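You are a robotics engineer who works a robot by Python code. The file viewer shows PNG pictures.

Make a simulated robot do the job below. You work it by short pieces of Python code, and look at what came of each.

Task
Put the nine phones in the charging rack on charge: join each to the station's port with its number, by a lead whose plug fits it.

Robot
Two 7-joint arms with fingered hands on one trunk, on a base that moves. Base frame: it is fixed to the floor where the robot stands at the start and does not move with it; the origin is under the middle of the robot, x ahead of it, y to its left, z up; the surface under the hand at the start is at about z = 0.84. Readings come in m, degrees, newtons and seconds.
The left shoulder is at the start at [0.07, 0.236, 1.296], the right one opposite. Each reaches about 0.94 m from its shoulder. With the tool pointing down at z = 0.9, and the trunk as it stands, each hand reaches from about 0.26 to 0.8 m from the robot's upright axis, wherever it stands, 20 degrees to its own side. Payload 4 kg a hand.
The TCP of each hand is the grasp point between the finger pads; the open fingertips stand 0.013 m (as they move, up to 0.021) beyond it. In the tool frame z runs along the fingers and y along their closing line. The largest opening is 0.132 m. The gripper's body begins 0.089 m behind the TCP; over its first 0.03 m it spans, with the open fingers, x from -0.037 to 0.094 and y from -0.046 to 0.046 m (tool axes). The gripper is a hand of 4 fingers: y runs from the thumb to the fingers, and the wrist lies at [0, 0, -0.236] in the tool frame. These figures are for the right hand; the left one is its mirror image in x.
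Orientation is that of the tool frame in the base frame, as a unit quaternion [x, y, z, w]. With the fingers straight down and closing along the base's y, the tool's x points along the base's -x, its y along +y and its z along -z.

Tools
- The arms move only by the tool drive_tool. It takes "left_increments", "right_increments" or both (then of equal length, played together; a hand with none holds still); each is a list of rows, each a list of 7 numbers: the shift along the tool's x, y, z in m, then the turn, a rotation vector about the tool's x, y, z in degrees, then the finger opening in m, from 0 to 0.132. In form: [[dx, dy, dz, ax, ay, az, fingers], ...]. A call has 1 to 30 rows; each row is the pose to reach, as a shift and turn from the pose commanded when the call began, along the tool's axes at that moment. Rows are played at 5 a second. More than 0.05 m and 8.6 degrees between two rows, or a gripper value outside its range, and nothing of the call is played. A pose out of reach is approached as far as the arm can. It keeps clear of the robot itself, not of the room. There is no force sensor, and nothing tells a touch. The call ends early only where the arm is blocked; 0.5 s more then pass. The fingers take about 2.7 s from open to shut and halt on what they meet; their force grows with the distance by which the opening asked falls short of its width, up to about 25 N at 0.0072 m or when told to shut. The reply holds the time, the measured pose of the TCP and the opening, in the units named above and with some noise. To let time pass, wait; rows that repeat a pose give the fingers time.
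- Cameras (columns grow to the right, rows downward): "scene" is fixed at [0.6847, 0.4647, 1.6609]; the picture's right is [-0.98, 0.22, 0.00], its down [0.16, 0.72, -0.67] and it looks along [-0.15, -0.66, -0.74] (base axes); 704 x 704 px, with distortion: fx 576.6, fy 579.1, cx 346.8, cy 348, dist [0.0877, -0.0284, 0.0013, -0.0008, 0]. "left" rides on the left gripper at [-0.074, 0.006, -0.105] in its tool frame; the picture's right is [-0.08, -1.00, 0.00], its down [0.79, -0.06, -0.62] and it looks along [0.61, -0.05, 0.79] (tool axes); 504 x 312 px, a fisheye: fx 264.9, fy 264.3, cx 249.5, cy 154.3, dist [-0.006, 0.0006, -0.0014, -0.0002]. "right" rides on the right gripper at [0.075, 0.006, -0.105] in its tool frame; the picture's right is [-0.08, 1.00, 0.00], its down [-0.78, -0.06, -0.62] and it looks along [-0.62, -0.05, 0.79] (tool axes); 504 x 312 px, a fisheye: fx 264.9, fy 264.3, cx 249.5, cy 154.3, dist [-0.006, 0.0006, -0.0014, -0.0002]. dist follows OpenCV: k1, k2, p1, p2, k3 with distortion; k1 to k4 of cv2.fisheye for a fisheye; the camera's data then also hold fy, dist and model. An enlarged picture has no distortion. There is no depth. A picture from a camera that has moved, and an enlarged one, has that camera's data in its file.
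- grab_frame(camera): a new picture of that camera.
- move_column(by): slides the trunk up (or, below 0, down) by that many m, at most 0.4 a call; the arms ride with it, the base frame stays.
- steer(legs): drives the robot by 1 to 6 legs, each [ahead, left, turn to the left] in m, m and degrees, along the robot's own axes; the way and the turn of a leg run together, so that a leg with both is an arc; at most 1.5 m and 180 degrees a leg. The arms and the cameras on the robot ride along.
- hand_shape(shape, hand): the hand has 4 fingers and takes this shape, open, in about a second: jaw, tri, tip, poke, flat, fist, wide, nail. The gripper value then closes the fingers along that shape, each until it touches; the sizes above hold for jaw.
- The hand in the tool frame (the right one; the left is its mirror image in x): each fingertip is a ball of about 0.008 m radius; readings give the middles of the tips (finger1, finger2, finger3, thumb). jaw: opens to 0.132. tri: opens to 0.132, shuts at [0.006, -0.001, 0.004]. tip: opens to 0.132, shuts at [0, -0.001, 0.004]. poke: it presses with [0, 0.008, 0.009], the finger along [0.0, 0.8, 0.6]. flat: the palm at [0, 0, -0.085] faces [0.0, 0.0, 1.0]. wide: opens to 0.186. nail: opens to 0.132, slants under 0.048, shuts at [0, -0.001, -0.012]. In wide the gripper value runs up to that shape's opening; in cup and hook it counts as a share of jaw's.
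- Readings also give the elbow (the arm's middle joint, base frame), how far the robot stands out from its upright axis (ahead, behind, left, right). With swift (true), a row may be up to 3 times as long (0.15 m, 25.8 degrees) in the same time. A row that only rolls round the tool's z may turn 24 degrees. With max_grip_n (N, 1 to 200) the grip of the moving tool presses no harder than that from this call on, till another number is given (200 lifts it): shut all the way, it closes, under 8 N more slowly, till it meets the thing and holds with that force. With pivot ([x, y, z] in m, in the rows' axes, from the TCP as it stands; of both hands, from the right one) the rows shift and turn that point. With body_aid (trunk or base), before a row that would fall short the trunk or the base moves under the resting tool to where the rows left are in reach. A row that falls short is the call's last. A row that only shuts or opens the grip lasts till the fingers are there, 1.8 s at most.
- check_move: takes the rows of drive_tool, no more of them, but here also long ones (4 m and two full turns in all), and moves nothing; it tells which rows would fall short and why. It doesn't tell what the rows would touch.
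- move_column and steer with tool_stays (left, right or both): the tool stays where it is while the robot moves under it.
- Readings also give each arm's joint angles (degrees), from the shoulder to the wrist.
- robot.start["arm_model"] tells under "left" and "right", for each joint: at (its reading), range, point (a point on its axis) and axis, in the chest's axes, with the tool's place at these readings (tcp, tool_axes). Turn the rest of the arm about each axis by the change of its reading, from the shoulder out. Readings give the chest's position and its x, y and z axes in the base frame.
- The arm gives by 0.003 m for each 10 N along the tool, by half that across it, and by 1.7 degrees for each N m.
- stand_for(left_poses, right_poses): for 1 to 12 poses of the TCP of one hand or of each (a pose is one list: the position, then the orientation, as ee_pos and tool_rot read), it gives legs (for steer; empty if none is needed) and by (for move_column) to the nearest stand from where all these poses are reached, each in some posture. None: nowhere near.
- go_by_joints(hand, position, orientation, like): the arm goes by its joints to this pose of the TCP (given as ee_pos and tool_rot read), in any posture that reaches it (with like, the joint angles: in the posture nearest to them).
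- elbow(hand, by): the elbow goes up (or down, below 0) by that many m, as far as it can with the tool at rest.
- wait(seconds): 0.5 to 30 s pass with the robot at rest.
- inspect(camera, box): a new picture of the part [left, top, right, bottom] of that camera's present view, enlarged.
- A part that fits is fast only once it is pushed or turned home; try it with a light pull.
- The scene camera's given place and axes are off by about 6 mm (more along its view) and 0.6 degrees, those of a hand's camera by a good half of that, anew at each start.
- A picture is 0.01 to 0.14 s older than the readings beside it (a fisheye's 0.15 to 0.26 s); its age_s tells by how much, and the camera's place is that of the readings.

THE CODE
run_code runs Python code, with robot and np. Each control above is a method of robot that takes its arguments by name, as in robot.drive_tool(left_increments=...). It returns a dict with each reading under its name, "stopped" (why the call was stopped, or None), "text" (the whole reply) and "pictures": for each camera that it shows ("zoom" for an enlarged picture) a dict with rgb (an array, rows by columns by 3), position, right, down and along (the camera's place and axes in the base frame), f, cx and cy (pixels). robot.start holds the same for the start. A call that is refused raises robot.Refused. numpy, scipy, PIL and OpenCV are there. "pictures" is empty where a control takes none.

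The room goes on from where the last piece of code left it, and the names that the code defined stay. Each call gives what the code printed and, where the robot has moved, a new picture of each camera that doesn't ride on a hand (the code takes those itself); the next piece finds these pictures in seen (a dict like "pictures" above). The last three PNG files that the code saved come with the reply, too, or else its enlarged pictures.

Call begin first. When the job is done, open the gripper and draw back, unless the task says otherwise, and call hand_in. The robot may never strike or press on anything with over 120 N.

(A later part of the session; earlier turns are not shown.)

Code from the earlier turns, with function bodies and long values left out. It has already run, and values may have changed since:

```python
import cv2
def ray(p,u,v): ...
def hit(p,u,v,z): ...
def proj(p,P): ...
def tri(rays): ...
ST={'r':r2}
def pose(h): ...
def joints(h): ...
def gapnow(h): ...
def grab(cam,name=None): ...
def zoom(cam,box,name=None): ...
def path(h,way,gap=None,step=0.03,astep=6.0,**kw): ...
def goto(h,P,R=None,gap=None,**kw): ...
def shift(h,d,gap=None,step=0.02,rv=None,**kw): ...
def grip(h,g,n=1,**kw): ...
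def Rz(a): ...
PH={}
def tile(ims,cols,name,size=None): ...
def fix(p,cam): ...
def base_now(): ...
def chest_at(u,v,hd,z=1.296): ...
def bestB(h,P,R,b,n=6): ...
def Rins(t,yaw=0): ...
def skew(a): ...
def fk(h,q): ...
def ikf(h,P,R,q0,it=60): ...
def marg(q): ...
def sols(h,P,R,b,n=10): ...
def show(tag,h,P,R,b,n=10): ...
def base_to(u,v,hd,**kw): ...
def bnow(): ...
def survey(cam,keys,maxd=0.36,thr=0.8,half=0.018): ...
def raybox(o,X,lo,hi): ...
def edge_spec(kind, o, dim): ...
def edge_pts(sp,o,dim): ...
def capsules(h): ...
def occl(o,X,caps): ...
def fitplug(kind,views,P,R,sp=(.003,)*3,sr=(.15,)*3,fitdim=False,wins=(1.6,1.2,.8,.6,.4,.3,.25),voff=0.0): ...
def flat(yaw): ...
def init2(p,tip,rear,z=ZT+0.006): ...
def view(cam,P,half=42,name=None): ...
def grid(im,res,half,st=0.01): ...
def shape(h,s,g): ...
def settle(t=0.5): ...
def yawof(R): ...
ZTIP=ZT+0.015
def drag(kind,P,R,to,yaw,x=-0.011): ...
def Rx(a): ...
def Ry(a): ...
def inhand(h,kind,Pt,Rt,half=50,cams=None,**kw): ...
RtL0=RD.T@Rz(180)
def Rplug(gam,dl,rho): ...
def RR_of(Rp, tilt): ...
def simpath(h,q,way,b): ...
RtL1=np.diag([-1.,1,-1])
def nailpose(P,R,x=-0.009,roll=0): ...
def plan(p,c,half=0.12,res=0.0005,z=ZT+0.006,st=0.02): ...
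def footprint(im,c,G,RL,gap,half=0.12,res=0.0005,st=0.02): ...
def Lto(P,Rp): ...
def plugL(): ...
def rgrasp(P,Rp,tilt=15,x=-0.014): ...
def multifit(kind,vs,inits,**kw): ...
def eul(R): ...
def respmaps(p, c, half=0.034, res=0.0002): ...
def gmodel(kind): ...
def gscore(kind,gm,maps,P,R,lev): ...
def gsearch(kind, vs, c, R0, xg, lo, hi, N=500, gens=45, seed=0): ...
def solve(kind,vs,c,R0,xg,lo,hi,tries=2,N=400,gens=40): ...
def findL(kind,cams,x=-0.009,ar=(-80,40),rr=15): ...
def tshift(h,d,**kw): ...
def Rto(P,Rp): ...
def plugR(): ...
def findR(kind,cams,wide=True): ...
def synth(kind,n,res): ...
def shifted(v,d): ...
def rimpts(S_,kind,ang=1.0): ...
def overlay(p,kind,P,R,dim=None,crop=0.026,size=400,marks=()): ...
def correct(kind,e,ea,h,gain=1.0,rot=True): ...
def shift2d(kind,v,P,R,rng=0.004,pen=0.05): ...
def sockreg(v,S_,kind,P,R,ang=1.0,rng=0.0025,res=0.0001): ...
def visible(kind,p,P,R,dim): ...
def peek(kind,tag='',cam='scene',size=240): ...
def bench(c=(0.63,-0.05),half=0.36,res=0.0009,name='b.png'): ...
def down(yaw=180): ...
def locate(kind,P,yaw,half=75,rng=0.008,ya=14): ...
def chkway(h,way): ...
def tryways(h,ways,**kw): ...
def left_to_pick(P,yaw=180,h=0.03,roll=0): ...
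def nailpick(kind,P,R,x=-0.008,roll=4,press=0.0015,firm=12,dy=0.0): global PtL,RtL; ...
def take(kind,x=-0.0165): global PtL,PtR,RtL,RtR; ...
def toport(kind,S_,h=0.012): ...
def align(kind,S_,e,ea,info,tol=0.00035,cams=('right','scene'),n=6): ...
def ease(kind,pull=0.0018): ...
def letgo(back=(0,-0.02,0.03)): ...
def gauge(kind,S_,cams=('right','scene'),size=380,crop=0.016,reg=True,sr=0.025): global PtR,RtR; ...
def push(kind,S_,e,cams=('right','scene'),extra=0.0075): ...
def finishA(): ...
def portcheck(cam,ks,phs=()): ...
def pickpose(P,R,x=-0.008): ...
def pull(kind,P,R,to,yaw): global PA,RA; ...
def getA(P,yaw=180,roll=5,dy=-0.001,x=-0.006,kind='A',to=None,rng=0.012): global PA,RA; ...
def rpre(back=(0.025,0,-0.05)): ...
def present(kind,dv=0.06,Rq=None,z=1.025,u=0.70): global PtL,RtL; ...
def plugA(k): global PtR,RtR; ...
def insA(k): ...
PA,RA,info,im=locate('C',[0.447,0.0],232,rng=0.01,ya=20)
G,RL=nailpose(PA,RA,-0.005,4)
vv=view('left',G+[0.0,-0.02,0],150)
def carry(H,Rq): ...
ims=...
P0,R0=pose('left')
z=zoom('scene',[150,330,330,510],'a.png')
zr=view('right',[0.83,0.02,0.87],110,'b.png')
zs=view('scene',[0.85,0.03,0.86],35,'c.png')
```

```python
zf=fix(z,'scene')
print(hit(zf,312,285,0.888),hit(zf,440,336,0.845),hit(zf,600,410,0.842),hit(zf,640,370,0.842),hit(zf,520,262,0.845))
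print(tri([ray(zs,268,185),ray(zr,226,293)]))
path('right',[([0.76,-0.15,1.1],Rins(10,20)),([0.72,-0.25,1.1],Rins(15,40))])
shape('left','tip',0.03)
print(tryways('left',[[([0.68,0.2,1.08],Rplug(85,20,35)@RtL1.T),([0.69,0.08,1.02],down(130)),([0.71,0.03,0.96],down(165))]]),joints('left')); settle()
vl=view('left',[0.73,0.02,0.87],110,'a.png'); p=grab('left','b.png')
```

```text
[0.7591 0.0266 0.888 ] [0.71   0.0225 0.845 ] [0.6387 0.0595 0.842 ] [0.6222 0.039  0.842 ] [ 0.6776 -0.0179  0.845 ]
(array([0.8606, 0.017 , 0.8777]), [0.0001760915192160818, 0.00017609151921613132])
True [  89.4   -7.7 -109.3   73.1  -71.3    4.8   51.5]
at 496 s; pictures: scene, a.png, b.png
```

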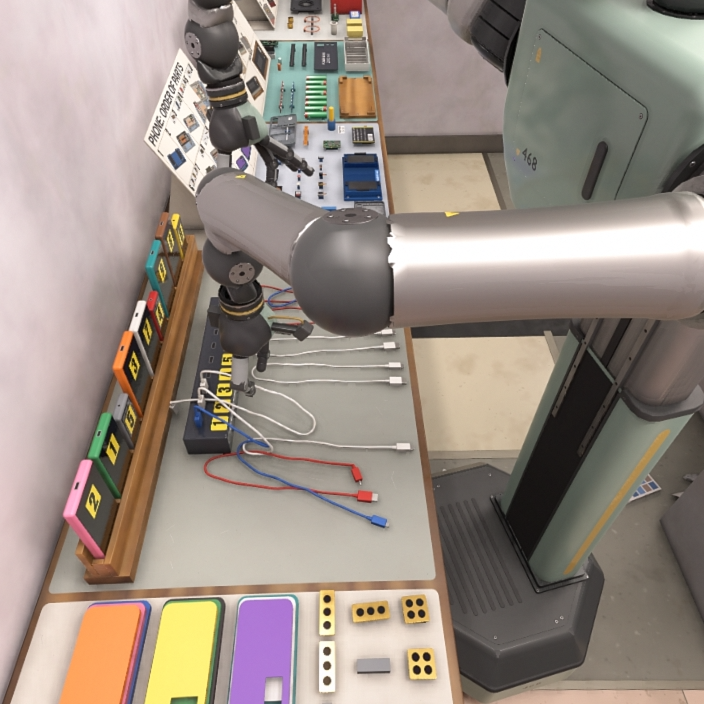

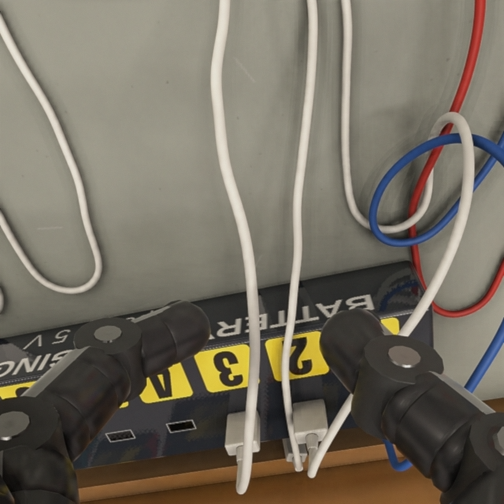

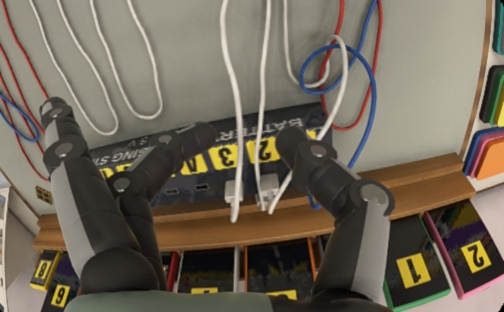

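```python
def curve3d(p1,pts1,p2,pts2):
    pts2=np.array(pts2,float); Q=np.vstack([np.linspace(a,b,30) for a,b in zip(pts2[:-1],pts2[1:])]); R2=[ray(p2,*q) for q in Q]; out=[]
    for a in pts1:
        r1=ray(p1,*a); t=[tri([r1,r]) for r in R2]; X,e=min(t,key=lambda x:x[1][0]); out.append(np.r_[X,e[0]])
    return np.array(out)
print(curve3d(vl,[(286,380),(291,320),(297,260),(299,200),(304,140),(309,80),(312,20)],zf,[(215,271),(265,275),(312,287),(350,304),(400,325),(440,336),(480,358),(540,390),(600,410)]))
print(curve3d(vl,[(251,420),(254,350),(250,280),(240,210),(224,150),(218,80),(222,20)],zf,[(210,161),(270,167),(330,184),(390,211),(460,240),(520,257),(560,282),(590,310),(630,338),(642,370)]))
```

```text
[[0.7783 0.0249 0.8928 0.0001]
 [0.749  0.0327 0.8876 0.    ]
 [0.7251 0.0397 0.8795 0.0002]
 [0.7022 0.0447 0.8732 0.    ]
 [0.6828 0.0504 0.8622 0.0001]
 [0.6644 0.0558 0.8526 0.0002]
 [0.6461 0.06   0.8475 0.0002]]
[[0.7506 0.0161 0.9448 0.    ]
 [0.7266 0.0223 0.9364 0.    ]
 [0.706  0.0253 0.9253 0.0001]
 [0.6865 0.026  0.9139 0.0001]
 [0.6703 0.0241 0.9032 0.    ]
 [0.6531 0.0251 0.8844 0.0001]
 [0.6383 0.029  0.8667 0.0001]]
at 496 s; pictures: none, as the robot has not moved
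```

```python
grip('left',0.016); RL=down(165); C=np.array([0.661,0.0565,0.8515]); G=C-RL@[0,-0.001,0.0045]
path('left',[(G+[0,0.008,0.08],RL),(G+[0,0.006,0.03],RL),(G+[0,0,0.016],RL)],step=0.015); settle()
v1=view('left',C,80); u,v_=proj(v1,C); im=v1['rgb'].copy(); cv2.circle(im,(int(u),int(v_)),3,(255,0,255),-1)
tile([im],1,'a.png'); print(pose('left')[0]-G)
```

```text
[ 0.     -0.0012  0.0168]
at 500 s; pictures: scene, a.png
```

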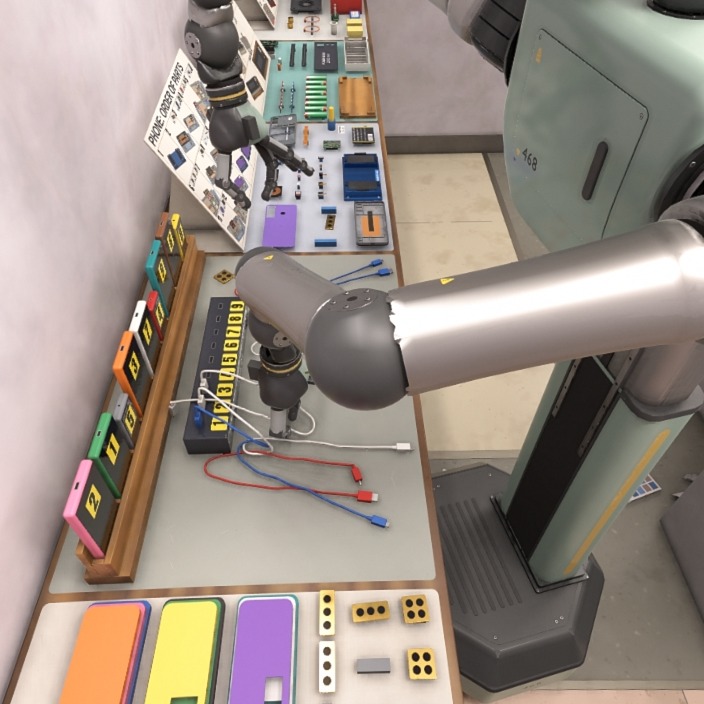

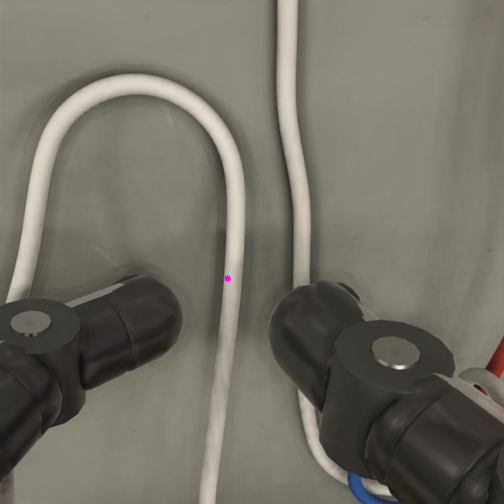

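```python
shift('left',[0,0.0015,0.8555-pose('left')[0][2]],step=0.008)
grip('left',0.0,2,max_grip_n=10); print(gapnow('left')); settle(); v1=view('left',C,80)
shift('left',[0.008,-0.002,0.03],step=0.008); settle(); print(gapnow('left')); v2=view('left',C+[0.008,0,0.03],80)
tile([v1['rgb'],v2['rgb']],2,'a.png',(400,400))
```

```text
0.0
0.0
at 507 s; pictures: scene, a.png
```

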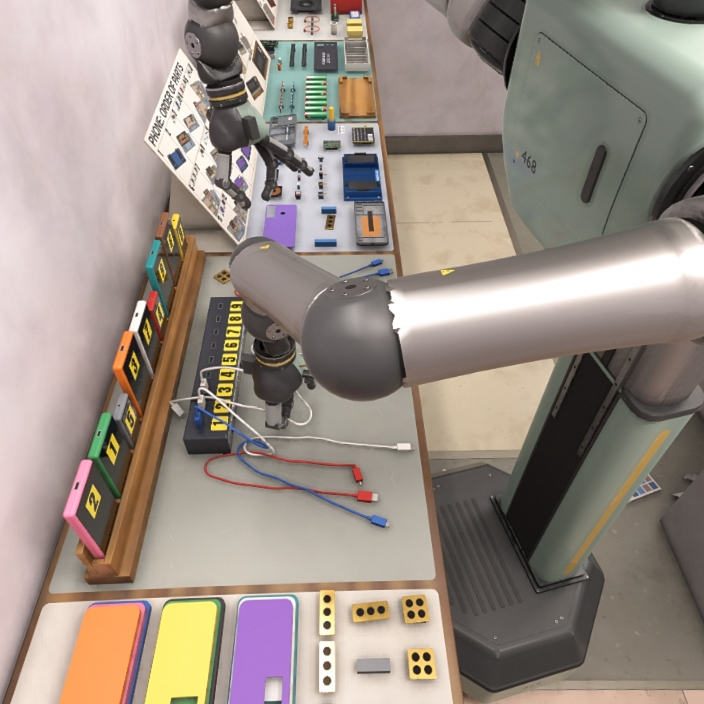

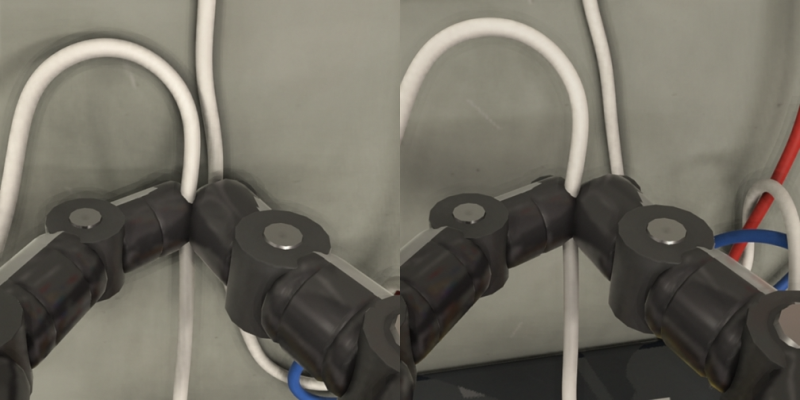

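```python
ok=tryways('left',[[([0.70,0.045,0.95],RL),([0.76,0.035,1.03],RL),([0.795,0.03,1.09],RL)]],step=0.015); settle(); print(ok,joints('left'))
p=grab('left','a.png'); z=zoom('scene',[130,270,310,450],'b.png'); p=grab('right','c.png')
```

```text
True [ 105.2  -18.3 -117.7   51.3  -72.8   31.1   41.1]
at 512 s; pictures: scene, a.png, b.png, c.png
```

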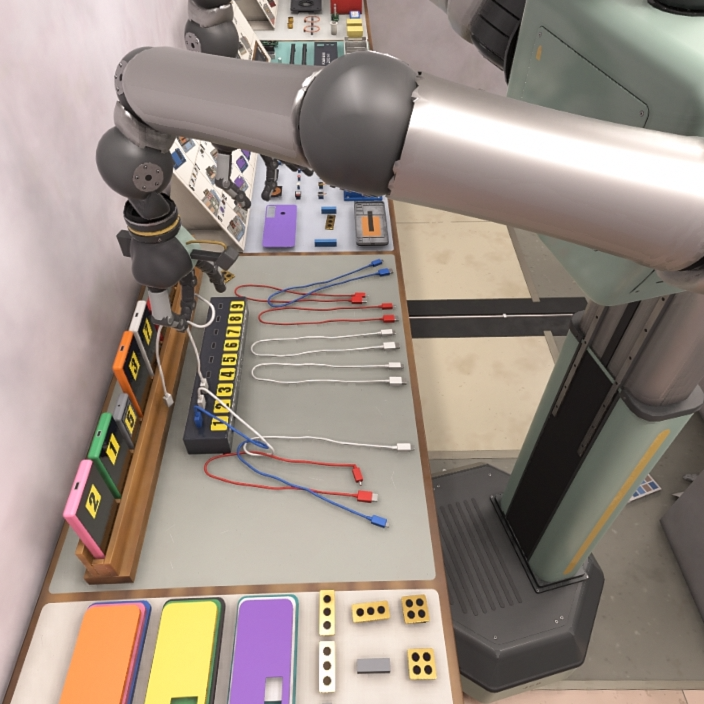

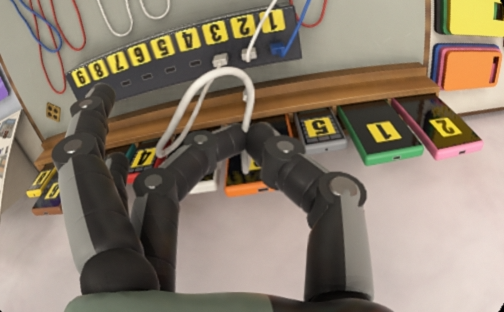

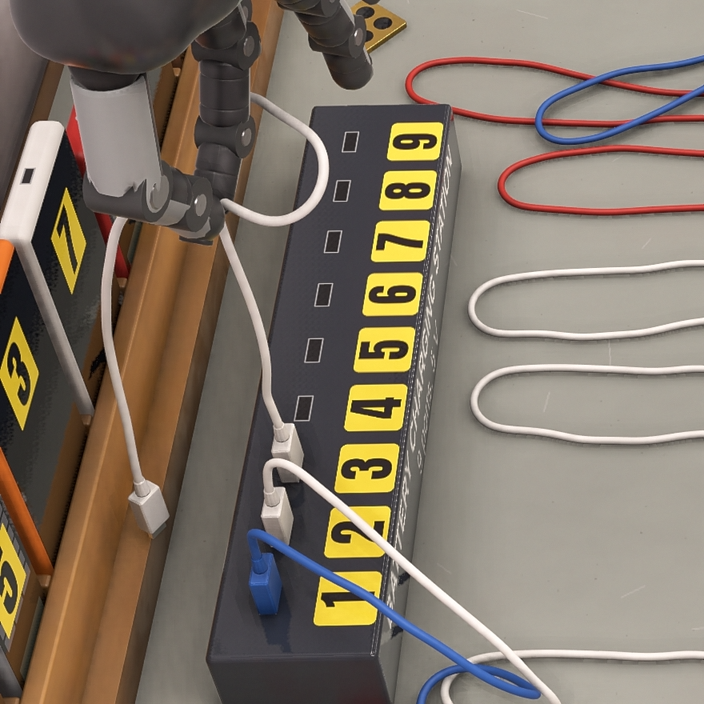

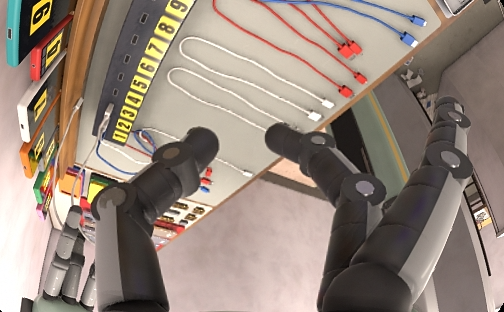

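```python
ok=tryways('left',[[([0.785,0.035,1.17],RL),([0.70,0.035,1.175],RL),([0.63,0.03,1.14],RL),([0.62,0.03,1.13],down(90)),([0.61,0.025,1.12],down(15))]],step=0.015,astep=5); settle(1.0); print(ok,joints('left'))
p=grab('left','a.png'); p=grab('right','c.png')
```

```text
True [ 132.5   -6.9 -121.4  108.9  -42.1   29.3  -63.3]
at 525 s; pictures: scene, a.png, c.png
```

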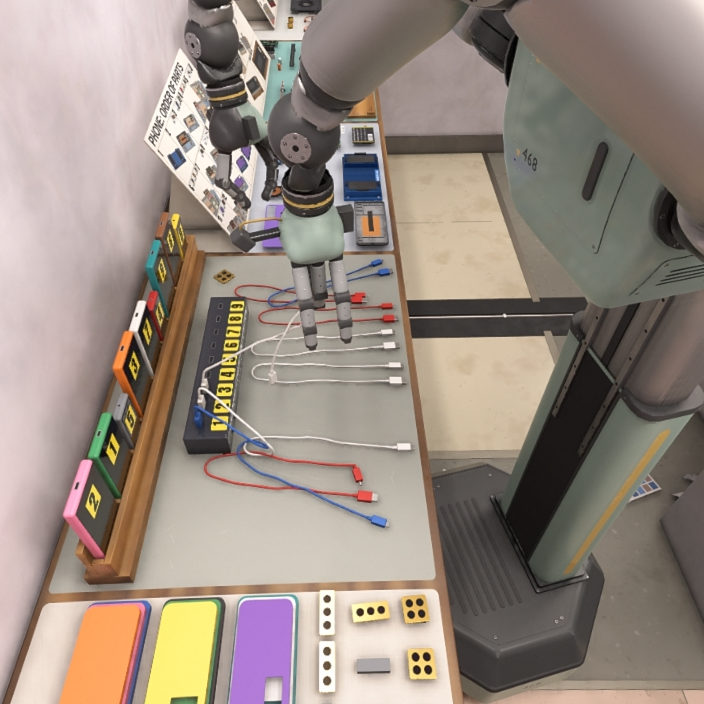

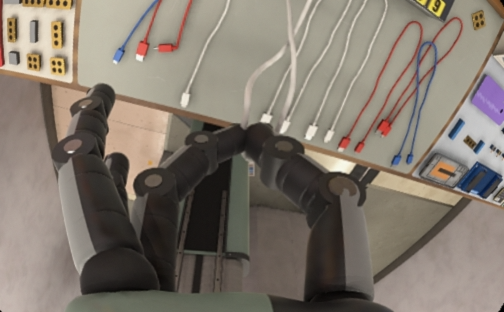

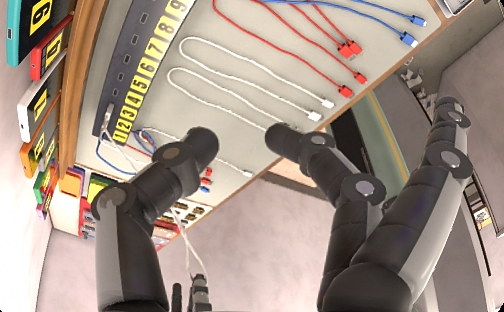

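```python
zs=view('scene',[0.66,0.02,0.98],75,'a.png'); zr=view('right',[0.66,0.03,0.98],70,'b.png'); print(pose('left')[0])
```

```text
[0.6103 0.0253 1.122 ]
at 525 s; pictures: a.png, b.png
```

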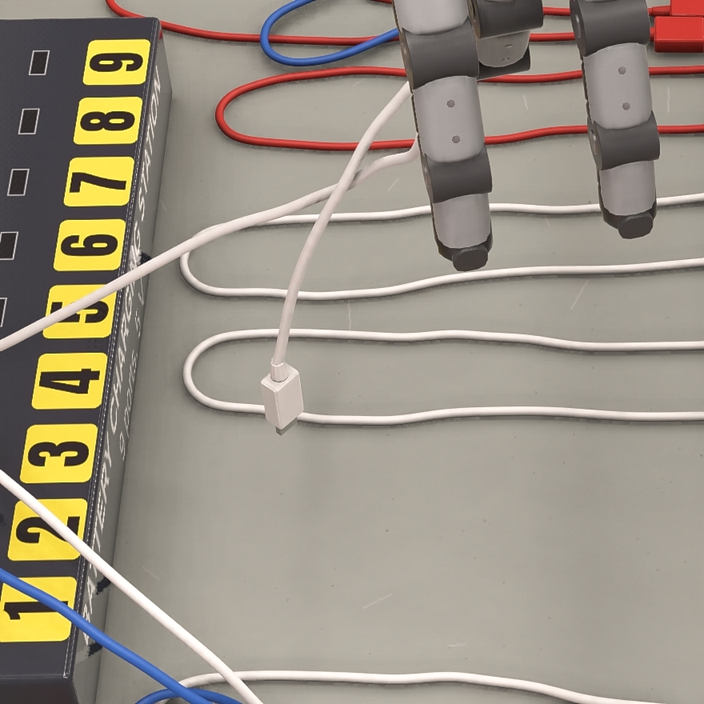

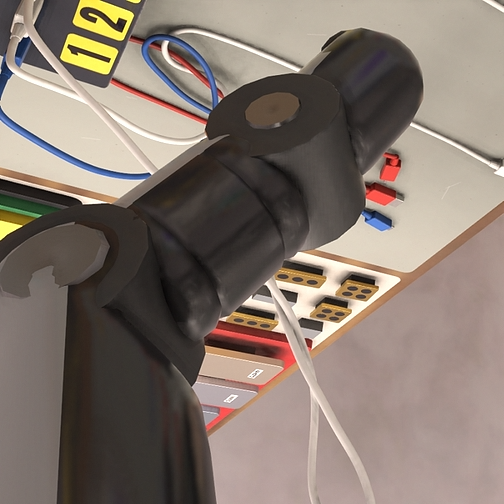

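```python
Rn=down(15)
ok=tryways('left',[[([0.55,0.03,1.06],Rn),([0.545,0.03,1.015],Rn),([0.53,0.0,0.95],Rn),([0.52,-0.015,0.895],Rn)]],step=0.012); print(ok,joints('left'))
grip('left',0.03,3); shift('left',[0,0,0.06],step=0.015); settle(); p=grab('left','a.png')
tryways('left',[[([0.62,0.2,1.08],down(40)),([0.6,0.42,1.1],down(60))]])
v=bench(name='b.png')
```

```text
True [  87.9  -13.5 -120.9  102.5  -60.6   -8.5  -65.5]
at 537 s; pictures: scene, a.png, b.png
```

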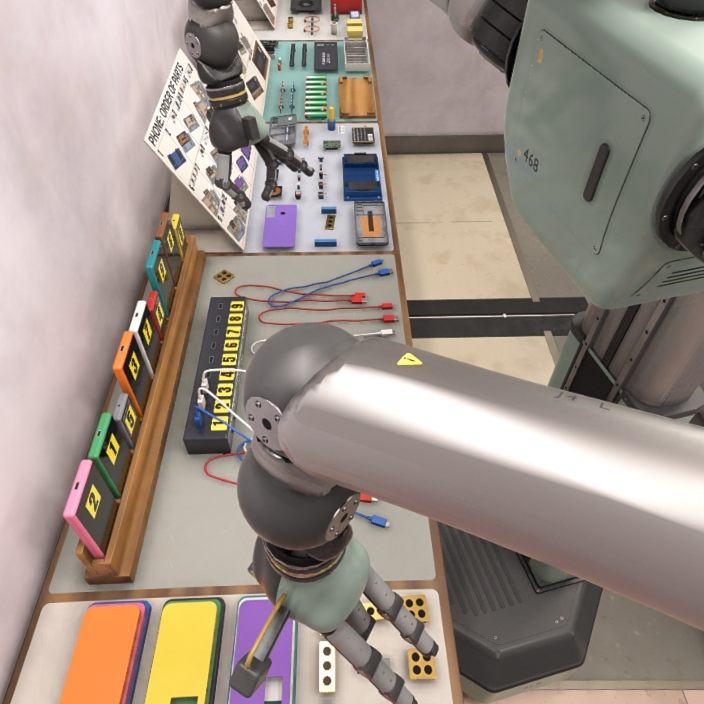

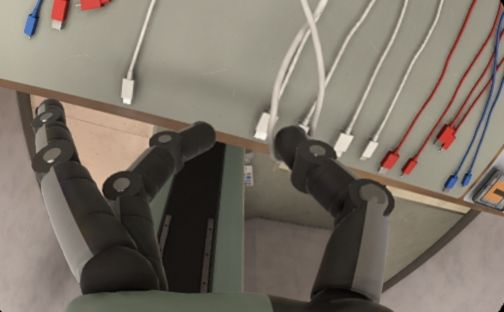

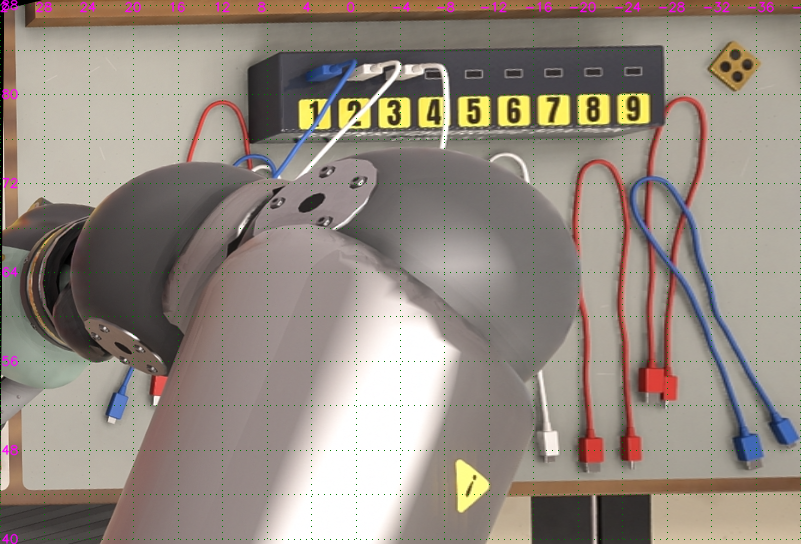

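```python
RPARK=Rplug(50,37,70)@RtL1.T
print(tryways('left',[[([0.62,0.40,1.08],RPARK)]]),joints('left'))
v=bench(name='b.png'); p=grab('left','a.png')
```

```text
True [  84.    83.3 -121.   103.4    5.    43.   -80. ]
at 541 s; pictures: scene, b.png, a.png
```

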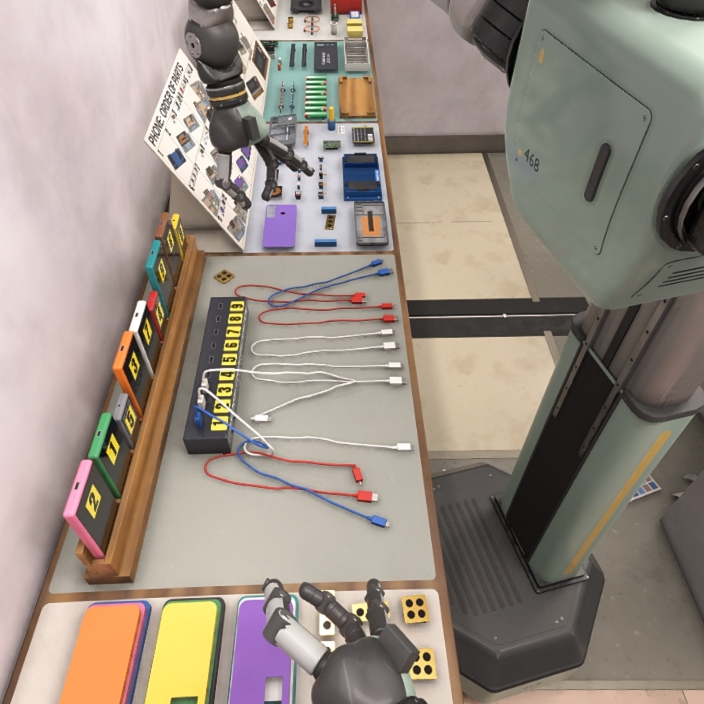

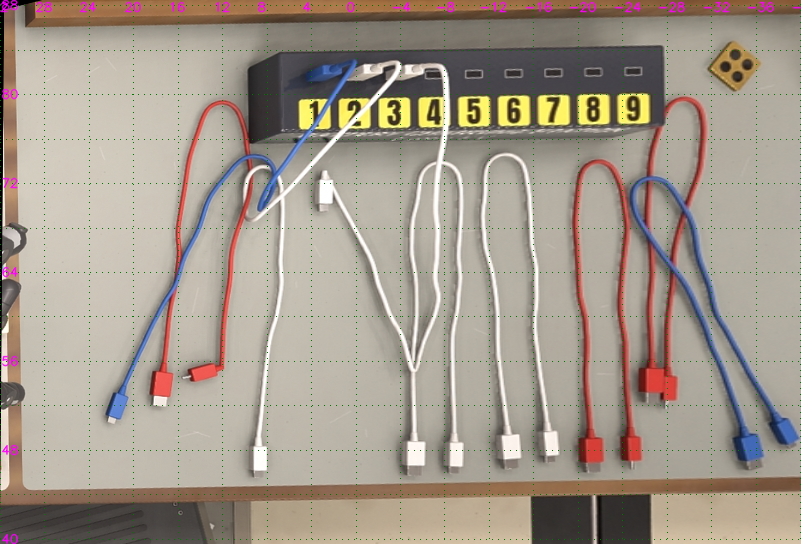

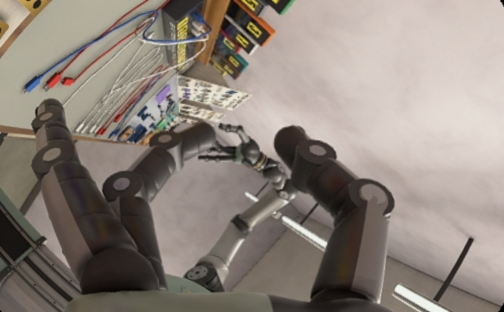

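```python
shape('left','tip',0.04)
print(tryways('left',[[([0.66,0.2,1.06],Rplug(85,20,35)@RtL1.T),([0.68,0.08,1.02],down(130)),([0.68,0.02,0.99],down(170))]]),joints('left')); settle()
vl=view('left',[0.66,0.01,0.85],120,'a.png'); v2=view('left',[0.71,0.025,0.845],42,'b.png')
zs=fix(zoom('scene',[235,345,365,445],'c.png'),'scene')
```

```text
True [  94.7   -6.8 -110.1   82.9  -70.2    7.2   64.9]
at 548 s; pictures: scene, a.png, b.png, c.png
```

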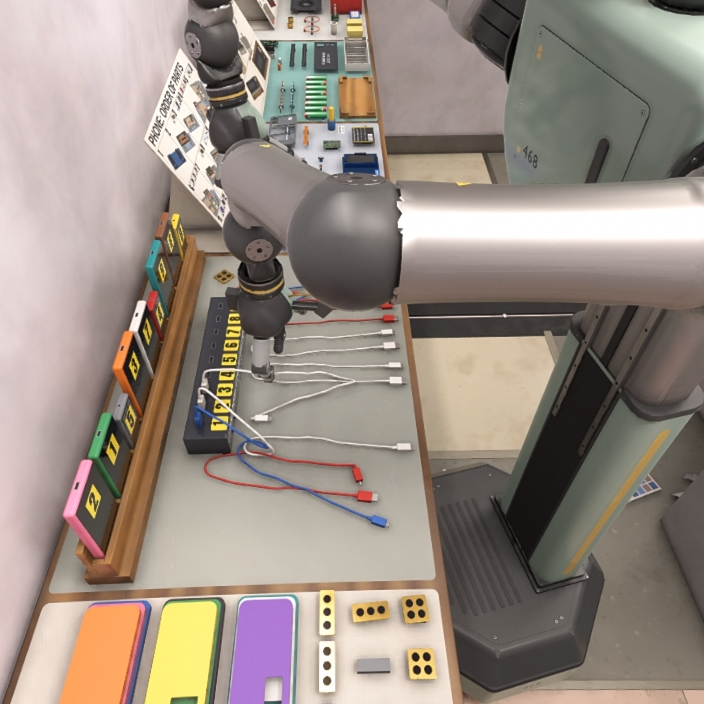

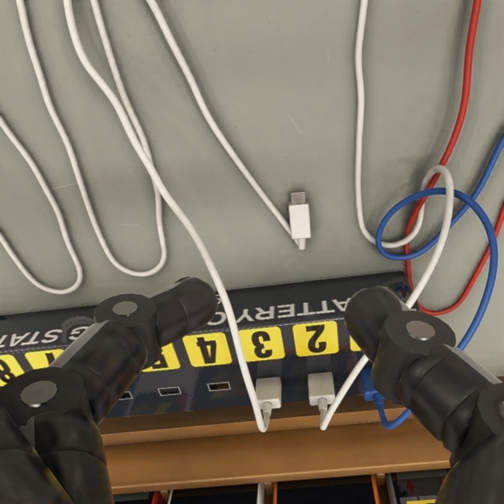

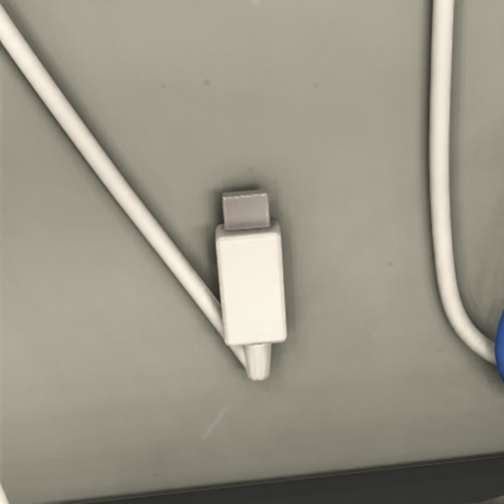

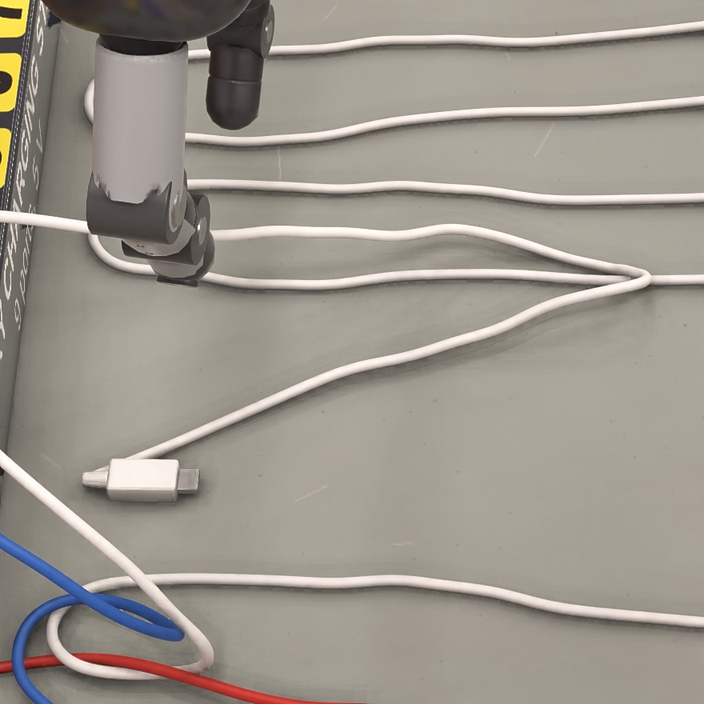

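```python
goto('left',[0.56,-0.005,0.96],down(190)); settle()
vl=view('left',[0.58,-0.02,0.86],100,'a.png'); print(joints('left'))
```

```text
[  90.6   -7.1 -109.1  103.3  -71.1   -4.1  105. ]
at 550 s; pictures: scene, a.png
```

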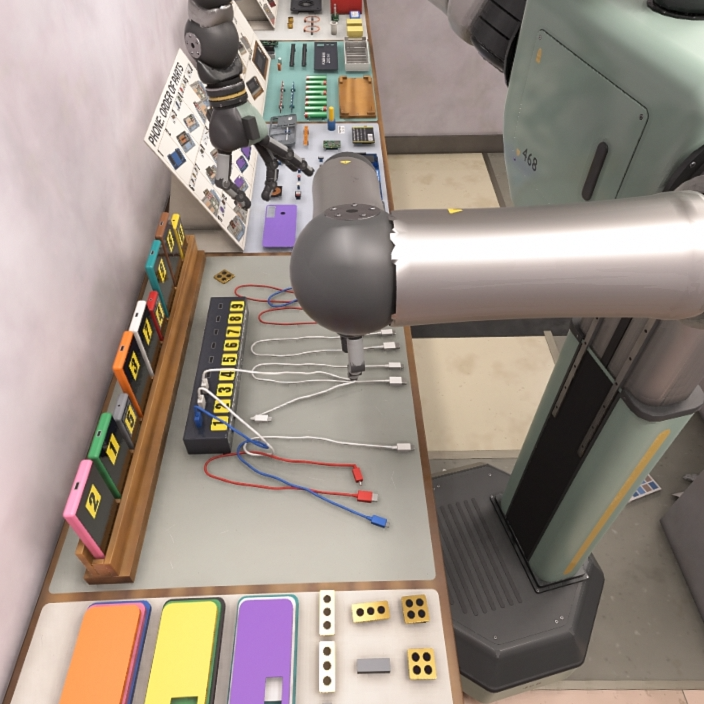

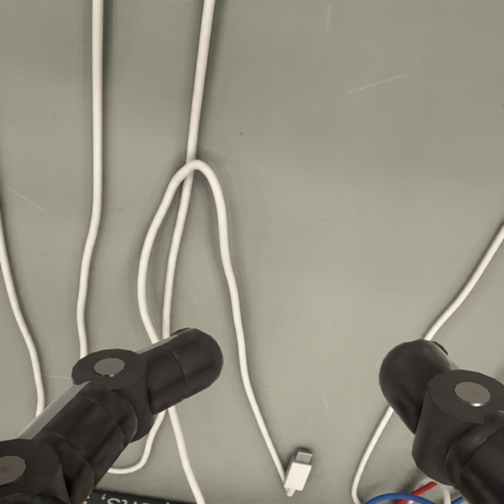

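```python
print(curve3d(vl,[(197,164),(213,180),(221,210),(225,250),(235,300),(241,350),(250,400)],zs,[(647,280),(630,286),(570,295),(500,325),(420,352),(350,370),(250,408),(150,452)]))
print(curve3d(vl,[(180,178),(160,215),(145,260),(147,310)],zs,[(647,278),(630,270),(590,265),(540,248),(470,229),(400,236),(300,231),(215,235)]))
```

```text
[[ 0.5531 -0.0515  0.8433  0.    ]
 [ 0.5549 -0.0437  0.852   0.    ]
 [ 0.5645 -0.0388  0.8551  0.0001]
 [ 0.5808 -0.0348  0.8547  0.0001]
 [ 0.6062 -0.0271  0.8482  0.0001]
 [ 0.6356 -0.0197  0.8431  0.    ]
 [ 0.6691 -0.0094  0.8387  0.    ]]
[[ 0.5604 -0.0575  0.843   0.0001]
 [ 0.5783 -0.0644  0.841   0.0001]
 [ 0.5977 -0.0682  0.8459  0.0001]
 [ 0.6167 -0.064   0.8554  0.0001]]
at 550 s; pictures: none, as the robot has not moved
```

```python
grip('left',0.015); RL=down(195); C=np.array([0.579,-0.0352,0.855]); G=C-RL@[0,-0.001,0.0045]
path('left',[(G+[0,0,0.03],RL),(G+[0,0,0.012],RL)],step=0.015); e=pose('left')[0]-G-[0,0,0.012]; shift('left',[0,0,-0.012]-0.6*e,step=0.006)
grip('left',0.0,2,max_grip_n=10); settle(); v1=view('left',C,80)
shift('left',[-0.02,0.006,0.008],step=0.008); shift('left',[-0.075,0.035,0.0],step=0.008); settle(); v2=view('left',pose('left')[0]+[0.03,0,0],120)
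grip('left',0.03,3); shift('left',[0,0.0,0.05],step=0.012); goto('left',[0.56,0.02,0.97],down(180)); settle()
v3=view('left',[0.6,0.0,0.85],140)
tile([v1['rgb'],v2['rgb'],v3['rgb']],3,'a.png',(380,380))
```

```text
at 565 s; pictures: scene, a.png
```

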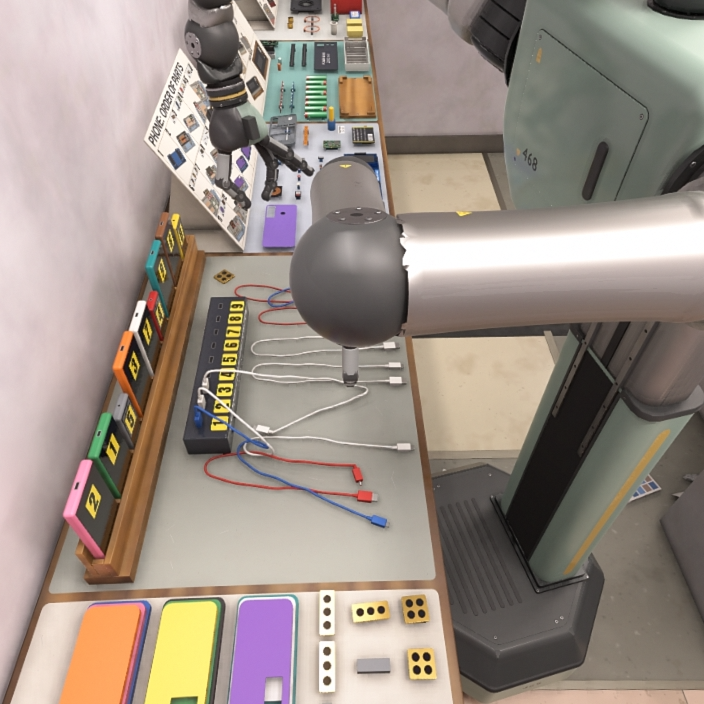

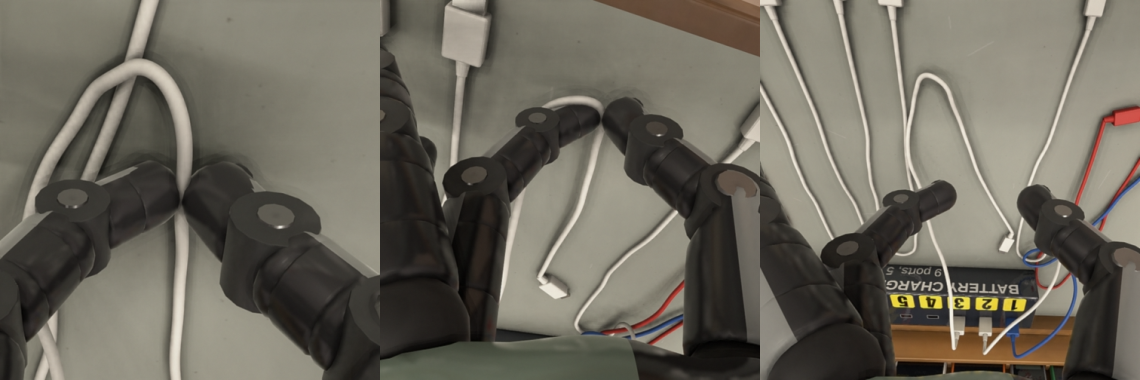

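```python
print(tryways('left',[[([0.62,0.03,1.0],down(90)),([0.68,0.045,0.985],down(-10))]],astep=8),joints('left')); settle()
vl=view('left',[0.70,0.05,0.845],110,'b.png')
PA,RA,info,im=locate('C',[0.718,0.05],-12,half=42,rng=0.012,ya=20)
G,RL=nailpose(PA,RA,-0.009,3)
tile([overlay(ST['vs'][0],'C',PA,RA,size=481,crop=0.03),footprint(plan(vl,G+[-0.02,0.02,0]),G+[-0.02,0.02,0],G,RL,0.02)],2,'a.png')
zs=fix(zoom('scene',[205,385,305,485],'c.png'),'scene')
```

```text
NO WAY left left hand would fall short: row 8 (row 8: joint 5, 7 at its end (1 is at the shoulder); short by 0.002 m and 65.0 degrees; another posture of the arm reaches the last pose; with body_aid the robot looks for a place from which the rows are in reach)
left fingertips at the last pose, as now bent (base frame): [[0.733, -0.017, 0.997], [0.682, -0.08, 0.98], [0.691, 0.002, 0.997], [0.664, -0.125, 0.982
False [  92.9   -3.  -109.7  107.2  -69.9   -2.9   94.4]
loc [0.7198 0.0479 0.8434] 343.9 16.0 88 0.86
at 566 s; pictures: scene, b.png, a.png, c.png
```

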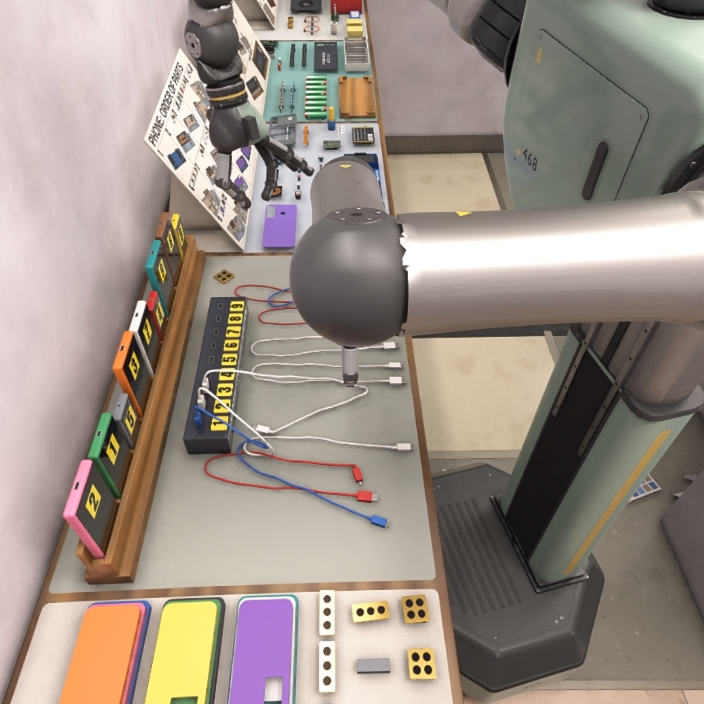

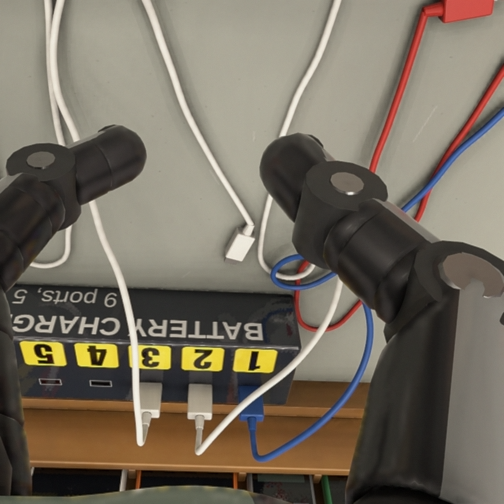

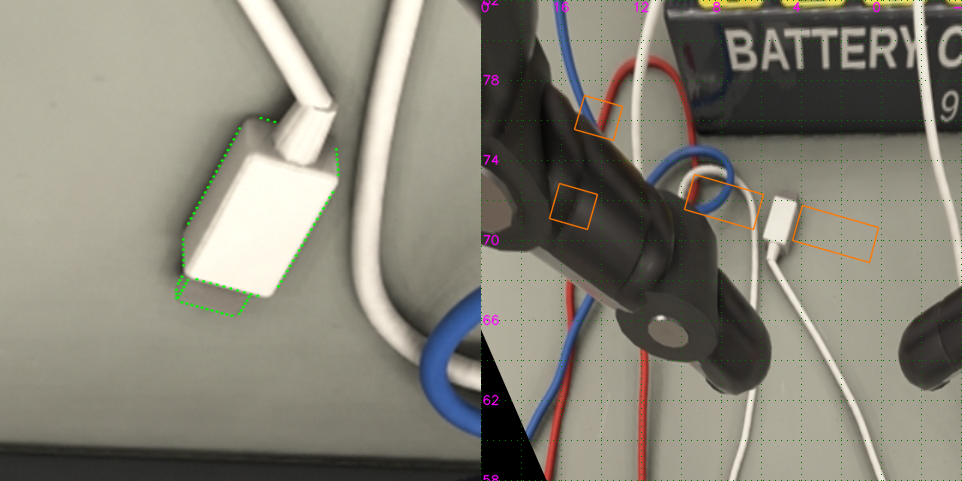

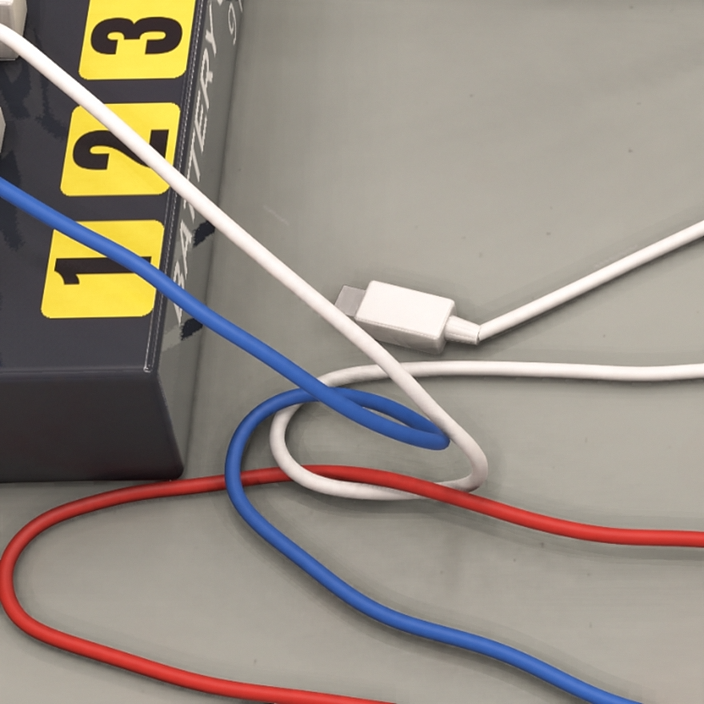

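```python
b=bnow(); qL=joints('left'); Pp=np.array([0.71,0.025,0.85])
q0,m,e=simpath('left',qL,[(Pp,down(164))],b); print(q0.round(),m,e)
for H in ([0.70,0.07,1.06],[0.66,0.12,1.06]):
  for gam,dl,rho in [(50,37,70),(30,37,70),(10,45,70),(30,55,60),(10,60,70),(0,45,60)]:
    Rq=Rplug(gam,dl,rho); q,m,e=simpath('left',q0,[(Pp+[-0.03,0,0.15],down(164)),(np.array(H),Rq@RtL0.T)],b); q2,m2,e2=simpath('right',joints('right'),[rgrasp(np.array(H),Rq,8)],b)
    print(H,gam,dl,rho,q.round(),round(m),round(e,3),'R',q2.round(),round(m2),round(e2,3))
```

```text
[  79.  -15. -121.   58.  -61.    5.   46.] 8.331483123631012 3.287014905352939e-16
[0.7, 0.07, 1.06] 50 37 70 [ 47.  47. -82. 116.  -4.  -6.  93.] 11 0.0 R [  90.   53. -110.  136.  -33.  -39. -136.] 6 0.0
[0.7, 0.07, 1.06] 30 37 70 [ 56.  44. -83. 102. -19.  20.  91.] 11 0.0 R [ 103.   28. -119.  137.  -60.  -54.  -75.] 4 0.0
[0.7, 0.07, 1.06] 10 45 70 [ 68.  33. -92.  82. -30.  50.  90.] 11 0.0 R [ 118.    4. -126.  131.  -67.  -31.  -33.] 9 0.0
[0.7, 0.07, 1.06] 30 55 60 [ 63.  38. -87.  92. -27.  36. 106.] 11 0.0 R [ 109.   29. -116.  130.  -58.  -24.  -71.] 10 0.0
[0.7, 0.07, 1.06] 10 60 70 [ 67.  30. -93.  76. -30.  57. 102.] 11 0.0 R [ 117.   16. -121.  124.  -62.  -13.  -52.] 9 0.0
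[0.7, 0.07, 1.06] 0 45 60 [  82.   18. -108.   65.  -38.   68.   81.] 11 0.0 R [ 120.   -3. -127.  128.  -69.  -25.   -9.] 9 0.0
[0.66, 0.12, 1.06] 50 37 70 [ 47.  58. -85. 121.  -1.  -1.  92.] 11 0.0 R [  92.   39. -111.  137.  -40.  -48. -119.] 4 0.0
[0.66, 0.12, 1.06] 30 37 70 [ 55.  54. -84. 108. -17.  24.  90.] 11 0.0 R [ 111.    3. -124.  136.  -68.  -49.  -45.] 3 0.0
[0.66, 0.12, 1.06] 10 45 70 [ 67.  42. -93.  89. -31.  51.  87.] 11 0.0 R [ 120.   -9. -123.  127.  -68.  -24.  -23.] 8 0.0
[0.66, 0.12, 1.06] 30 55 60 [ 62.  48. -87.  98. -28.  38. 104.] 11 0.0 R [ 112.   15. -117.  129.  -59.  -23.  -57.] 9 0.0
[0.66, 0.12, 1.06] 10 60 70 [ 67.  39. -93.  84. -31.  58.  99.] 11 0.0 R [ 119.    4. -119.  122.  -61.  -10.  -42.] 9 0.0
[0.66, 0.12, 1.06] 0 45 60 [  82.   28. -109.   75.  -41.   66.   77.] 11 0.0 R [ 121.  -14. -123.  124.  -71.  -18.   -2.] 9 0.0
at 566 s; pictures: none, as the robot has not moved
```

```python
RL=down(164); grip('left',0.03)
c=PA+RA@[-0.016,0,0]; G=c+RL@[0,0.008,0]; G[2]=ZTIP+0.0048
path('left',[([0.69,0.035,0.99],RL),(G+[0,0,0.09],RL),(G+[0,0,0.02],RL)],step=0.02); e=pose('left')[0]-G-[0,0,0.02]; shift('left',[0,0,-0.02]-0.6*e,step=0.008); settle()
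v1=view('left',c,80)
tshift('left',[0,0.027,0],step=0.006); tshift('left',[0,-0.006,0]); shift('left',[0,0,0.025],step=0.01)
PA,RA,info,im=locate('C',PA+RL@[0,0.021,0],344,half=80,rng=0.012,ya=25)
tile([v1['rgb'],ST['vs'][0]['rgb'],im],3,'a.png',(380,380))
```

```text
loc [0.7194 0.0267 0.8435] 315.8 -0.5 95 0.46
at 575 s; pictures: scene, a.png
```

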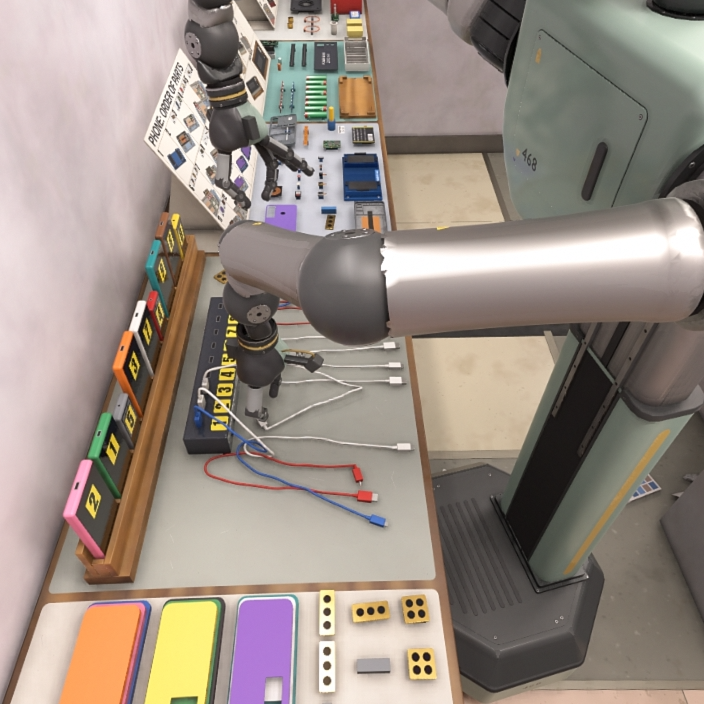

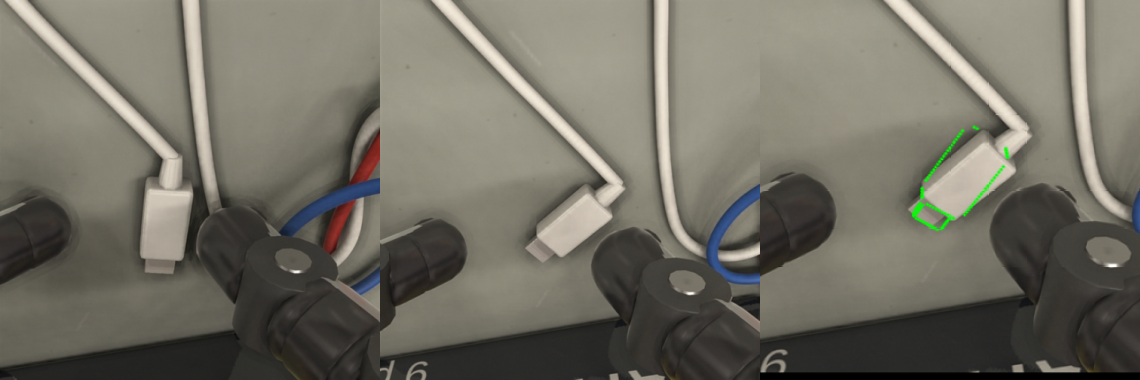

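```python
PA,RA,info,im=locate('C',[0.718,0.024],296,half=80,rng=0.008,ya=15)
c=PA+RA@[-0.011,0,0]; RL=down(138); G=c+RL@[0,0.0013,0]; G[2]=ZTIP+0.0005; print(c)
if info['inl']>0.65:
    grip('left',0.023); goto('left',G+[0,0,0.018],RL); e=pose('left')[0]-G-[0,0,0.018]; shift('left',[0,0,-0.018]-0.6*e,step=0.008)
    grip('left',0.0,2,max_grip_n=4); print(gapnow('left')); settle(); v1=view('left',c,80)
    shift('left',np.array([0.692,0.012,0])-c*[1,1,0],rv=[0,0,32],step=0.006); print(gapnow('left'))
    grip('left',0.022,2); shift('left',[0,0,0.025],step=0.01)
    PA,RA,info,im2=locate('C',[0.703,0.01],350,half=80,rng=0.015,ya=35)
    tile([im,cv2.resize(v1['rgb'],(330,330)),im2],3,'a.png')
else: tile([im],1,'a.png')
```

```text
loc [0.7187 0.026  0.8434] 301.9 19.0 96 0.95
[0.7129 0.0353 0.8433]
0.0072
0.0062
loc [0.7086 0.0099 0.8433] 327.3 19.1 92 0.9
at 586 s; pictures: scene, a.png
```

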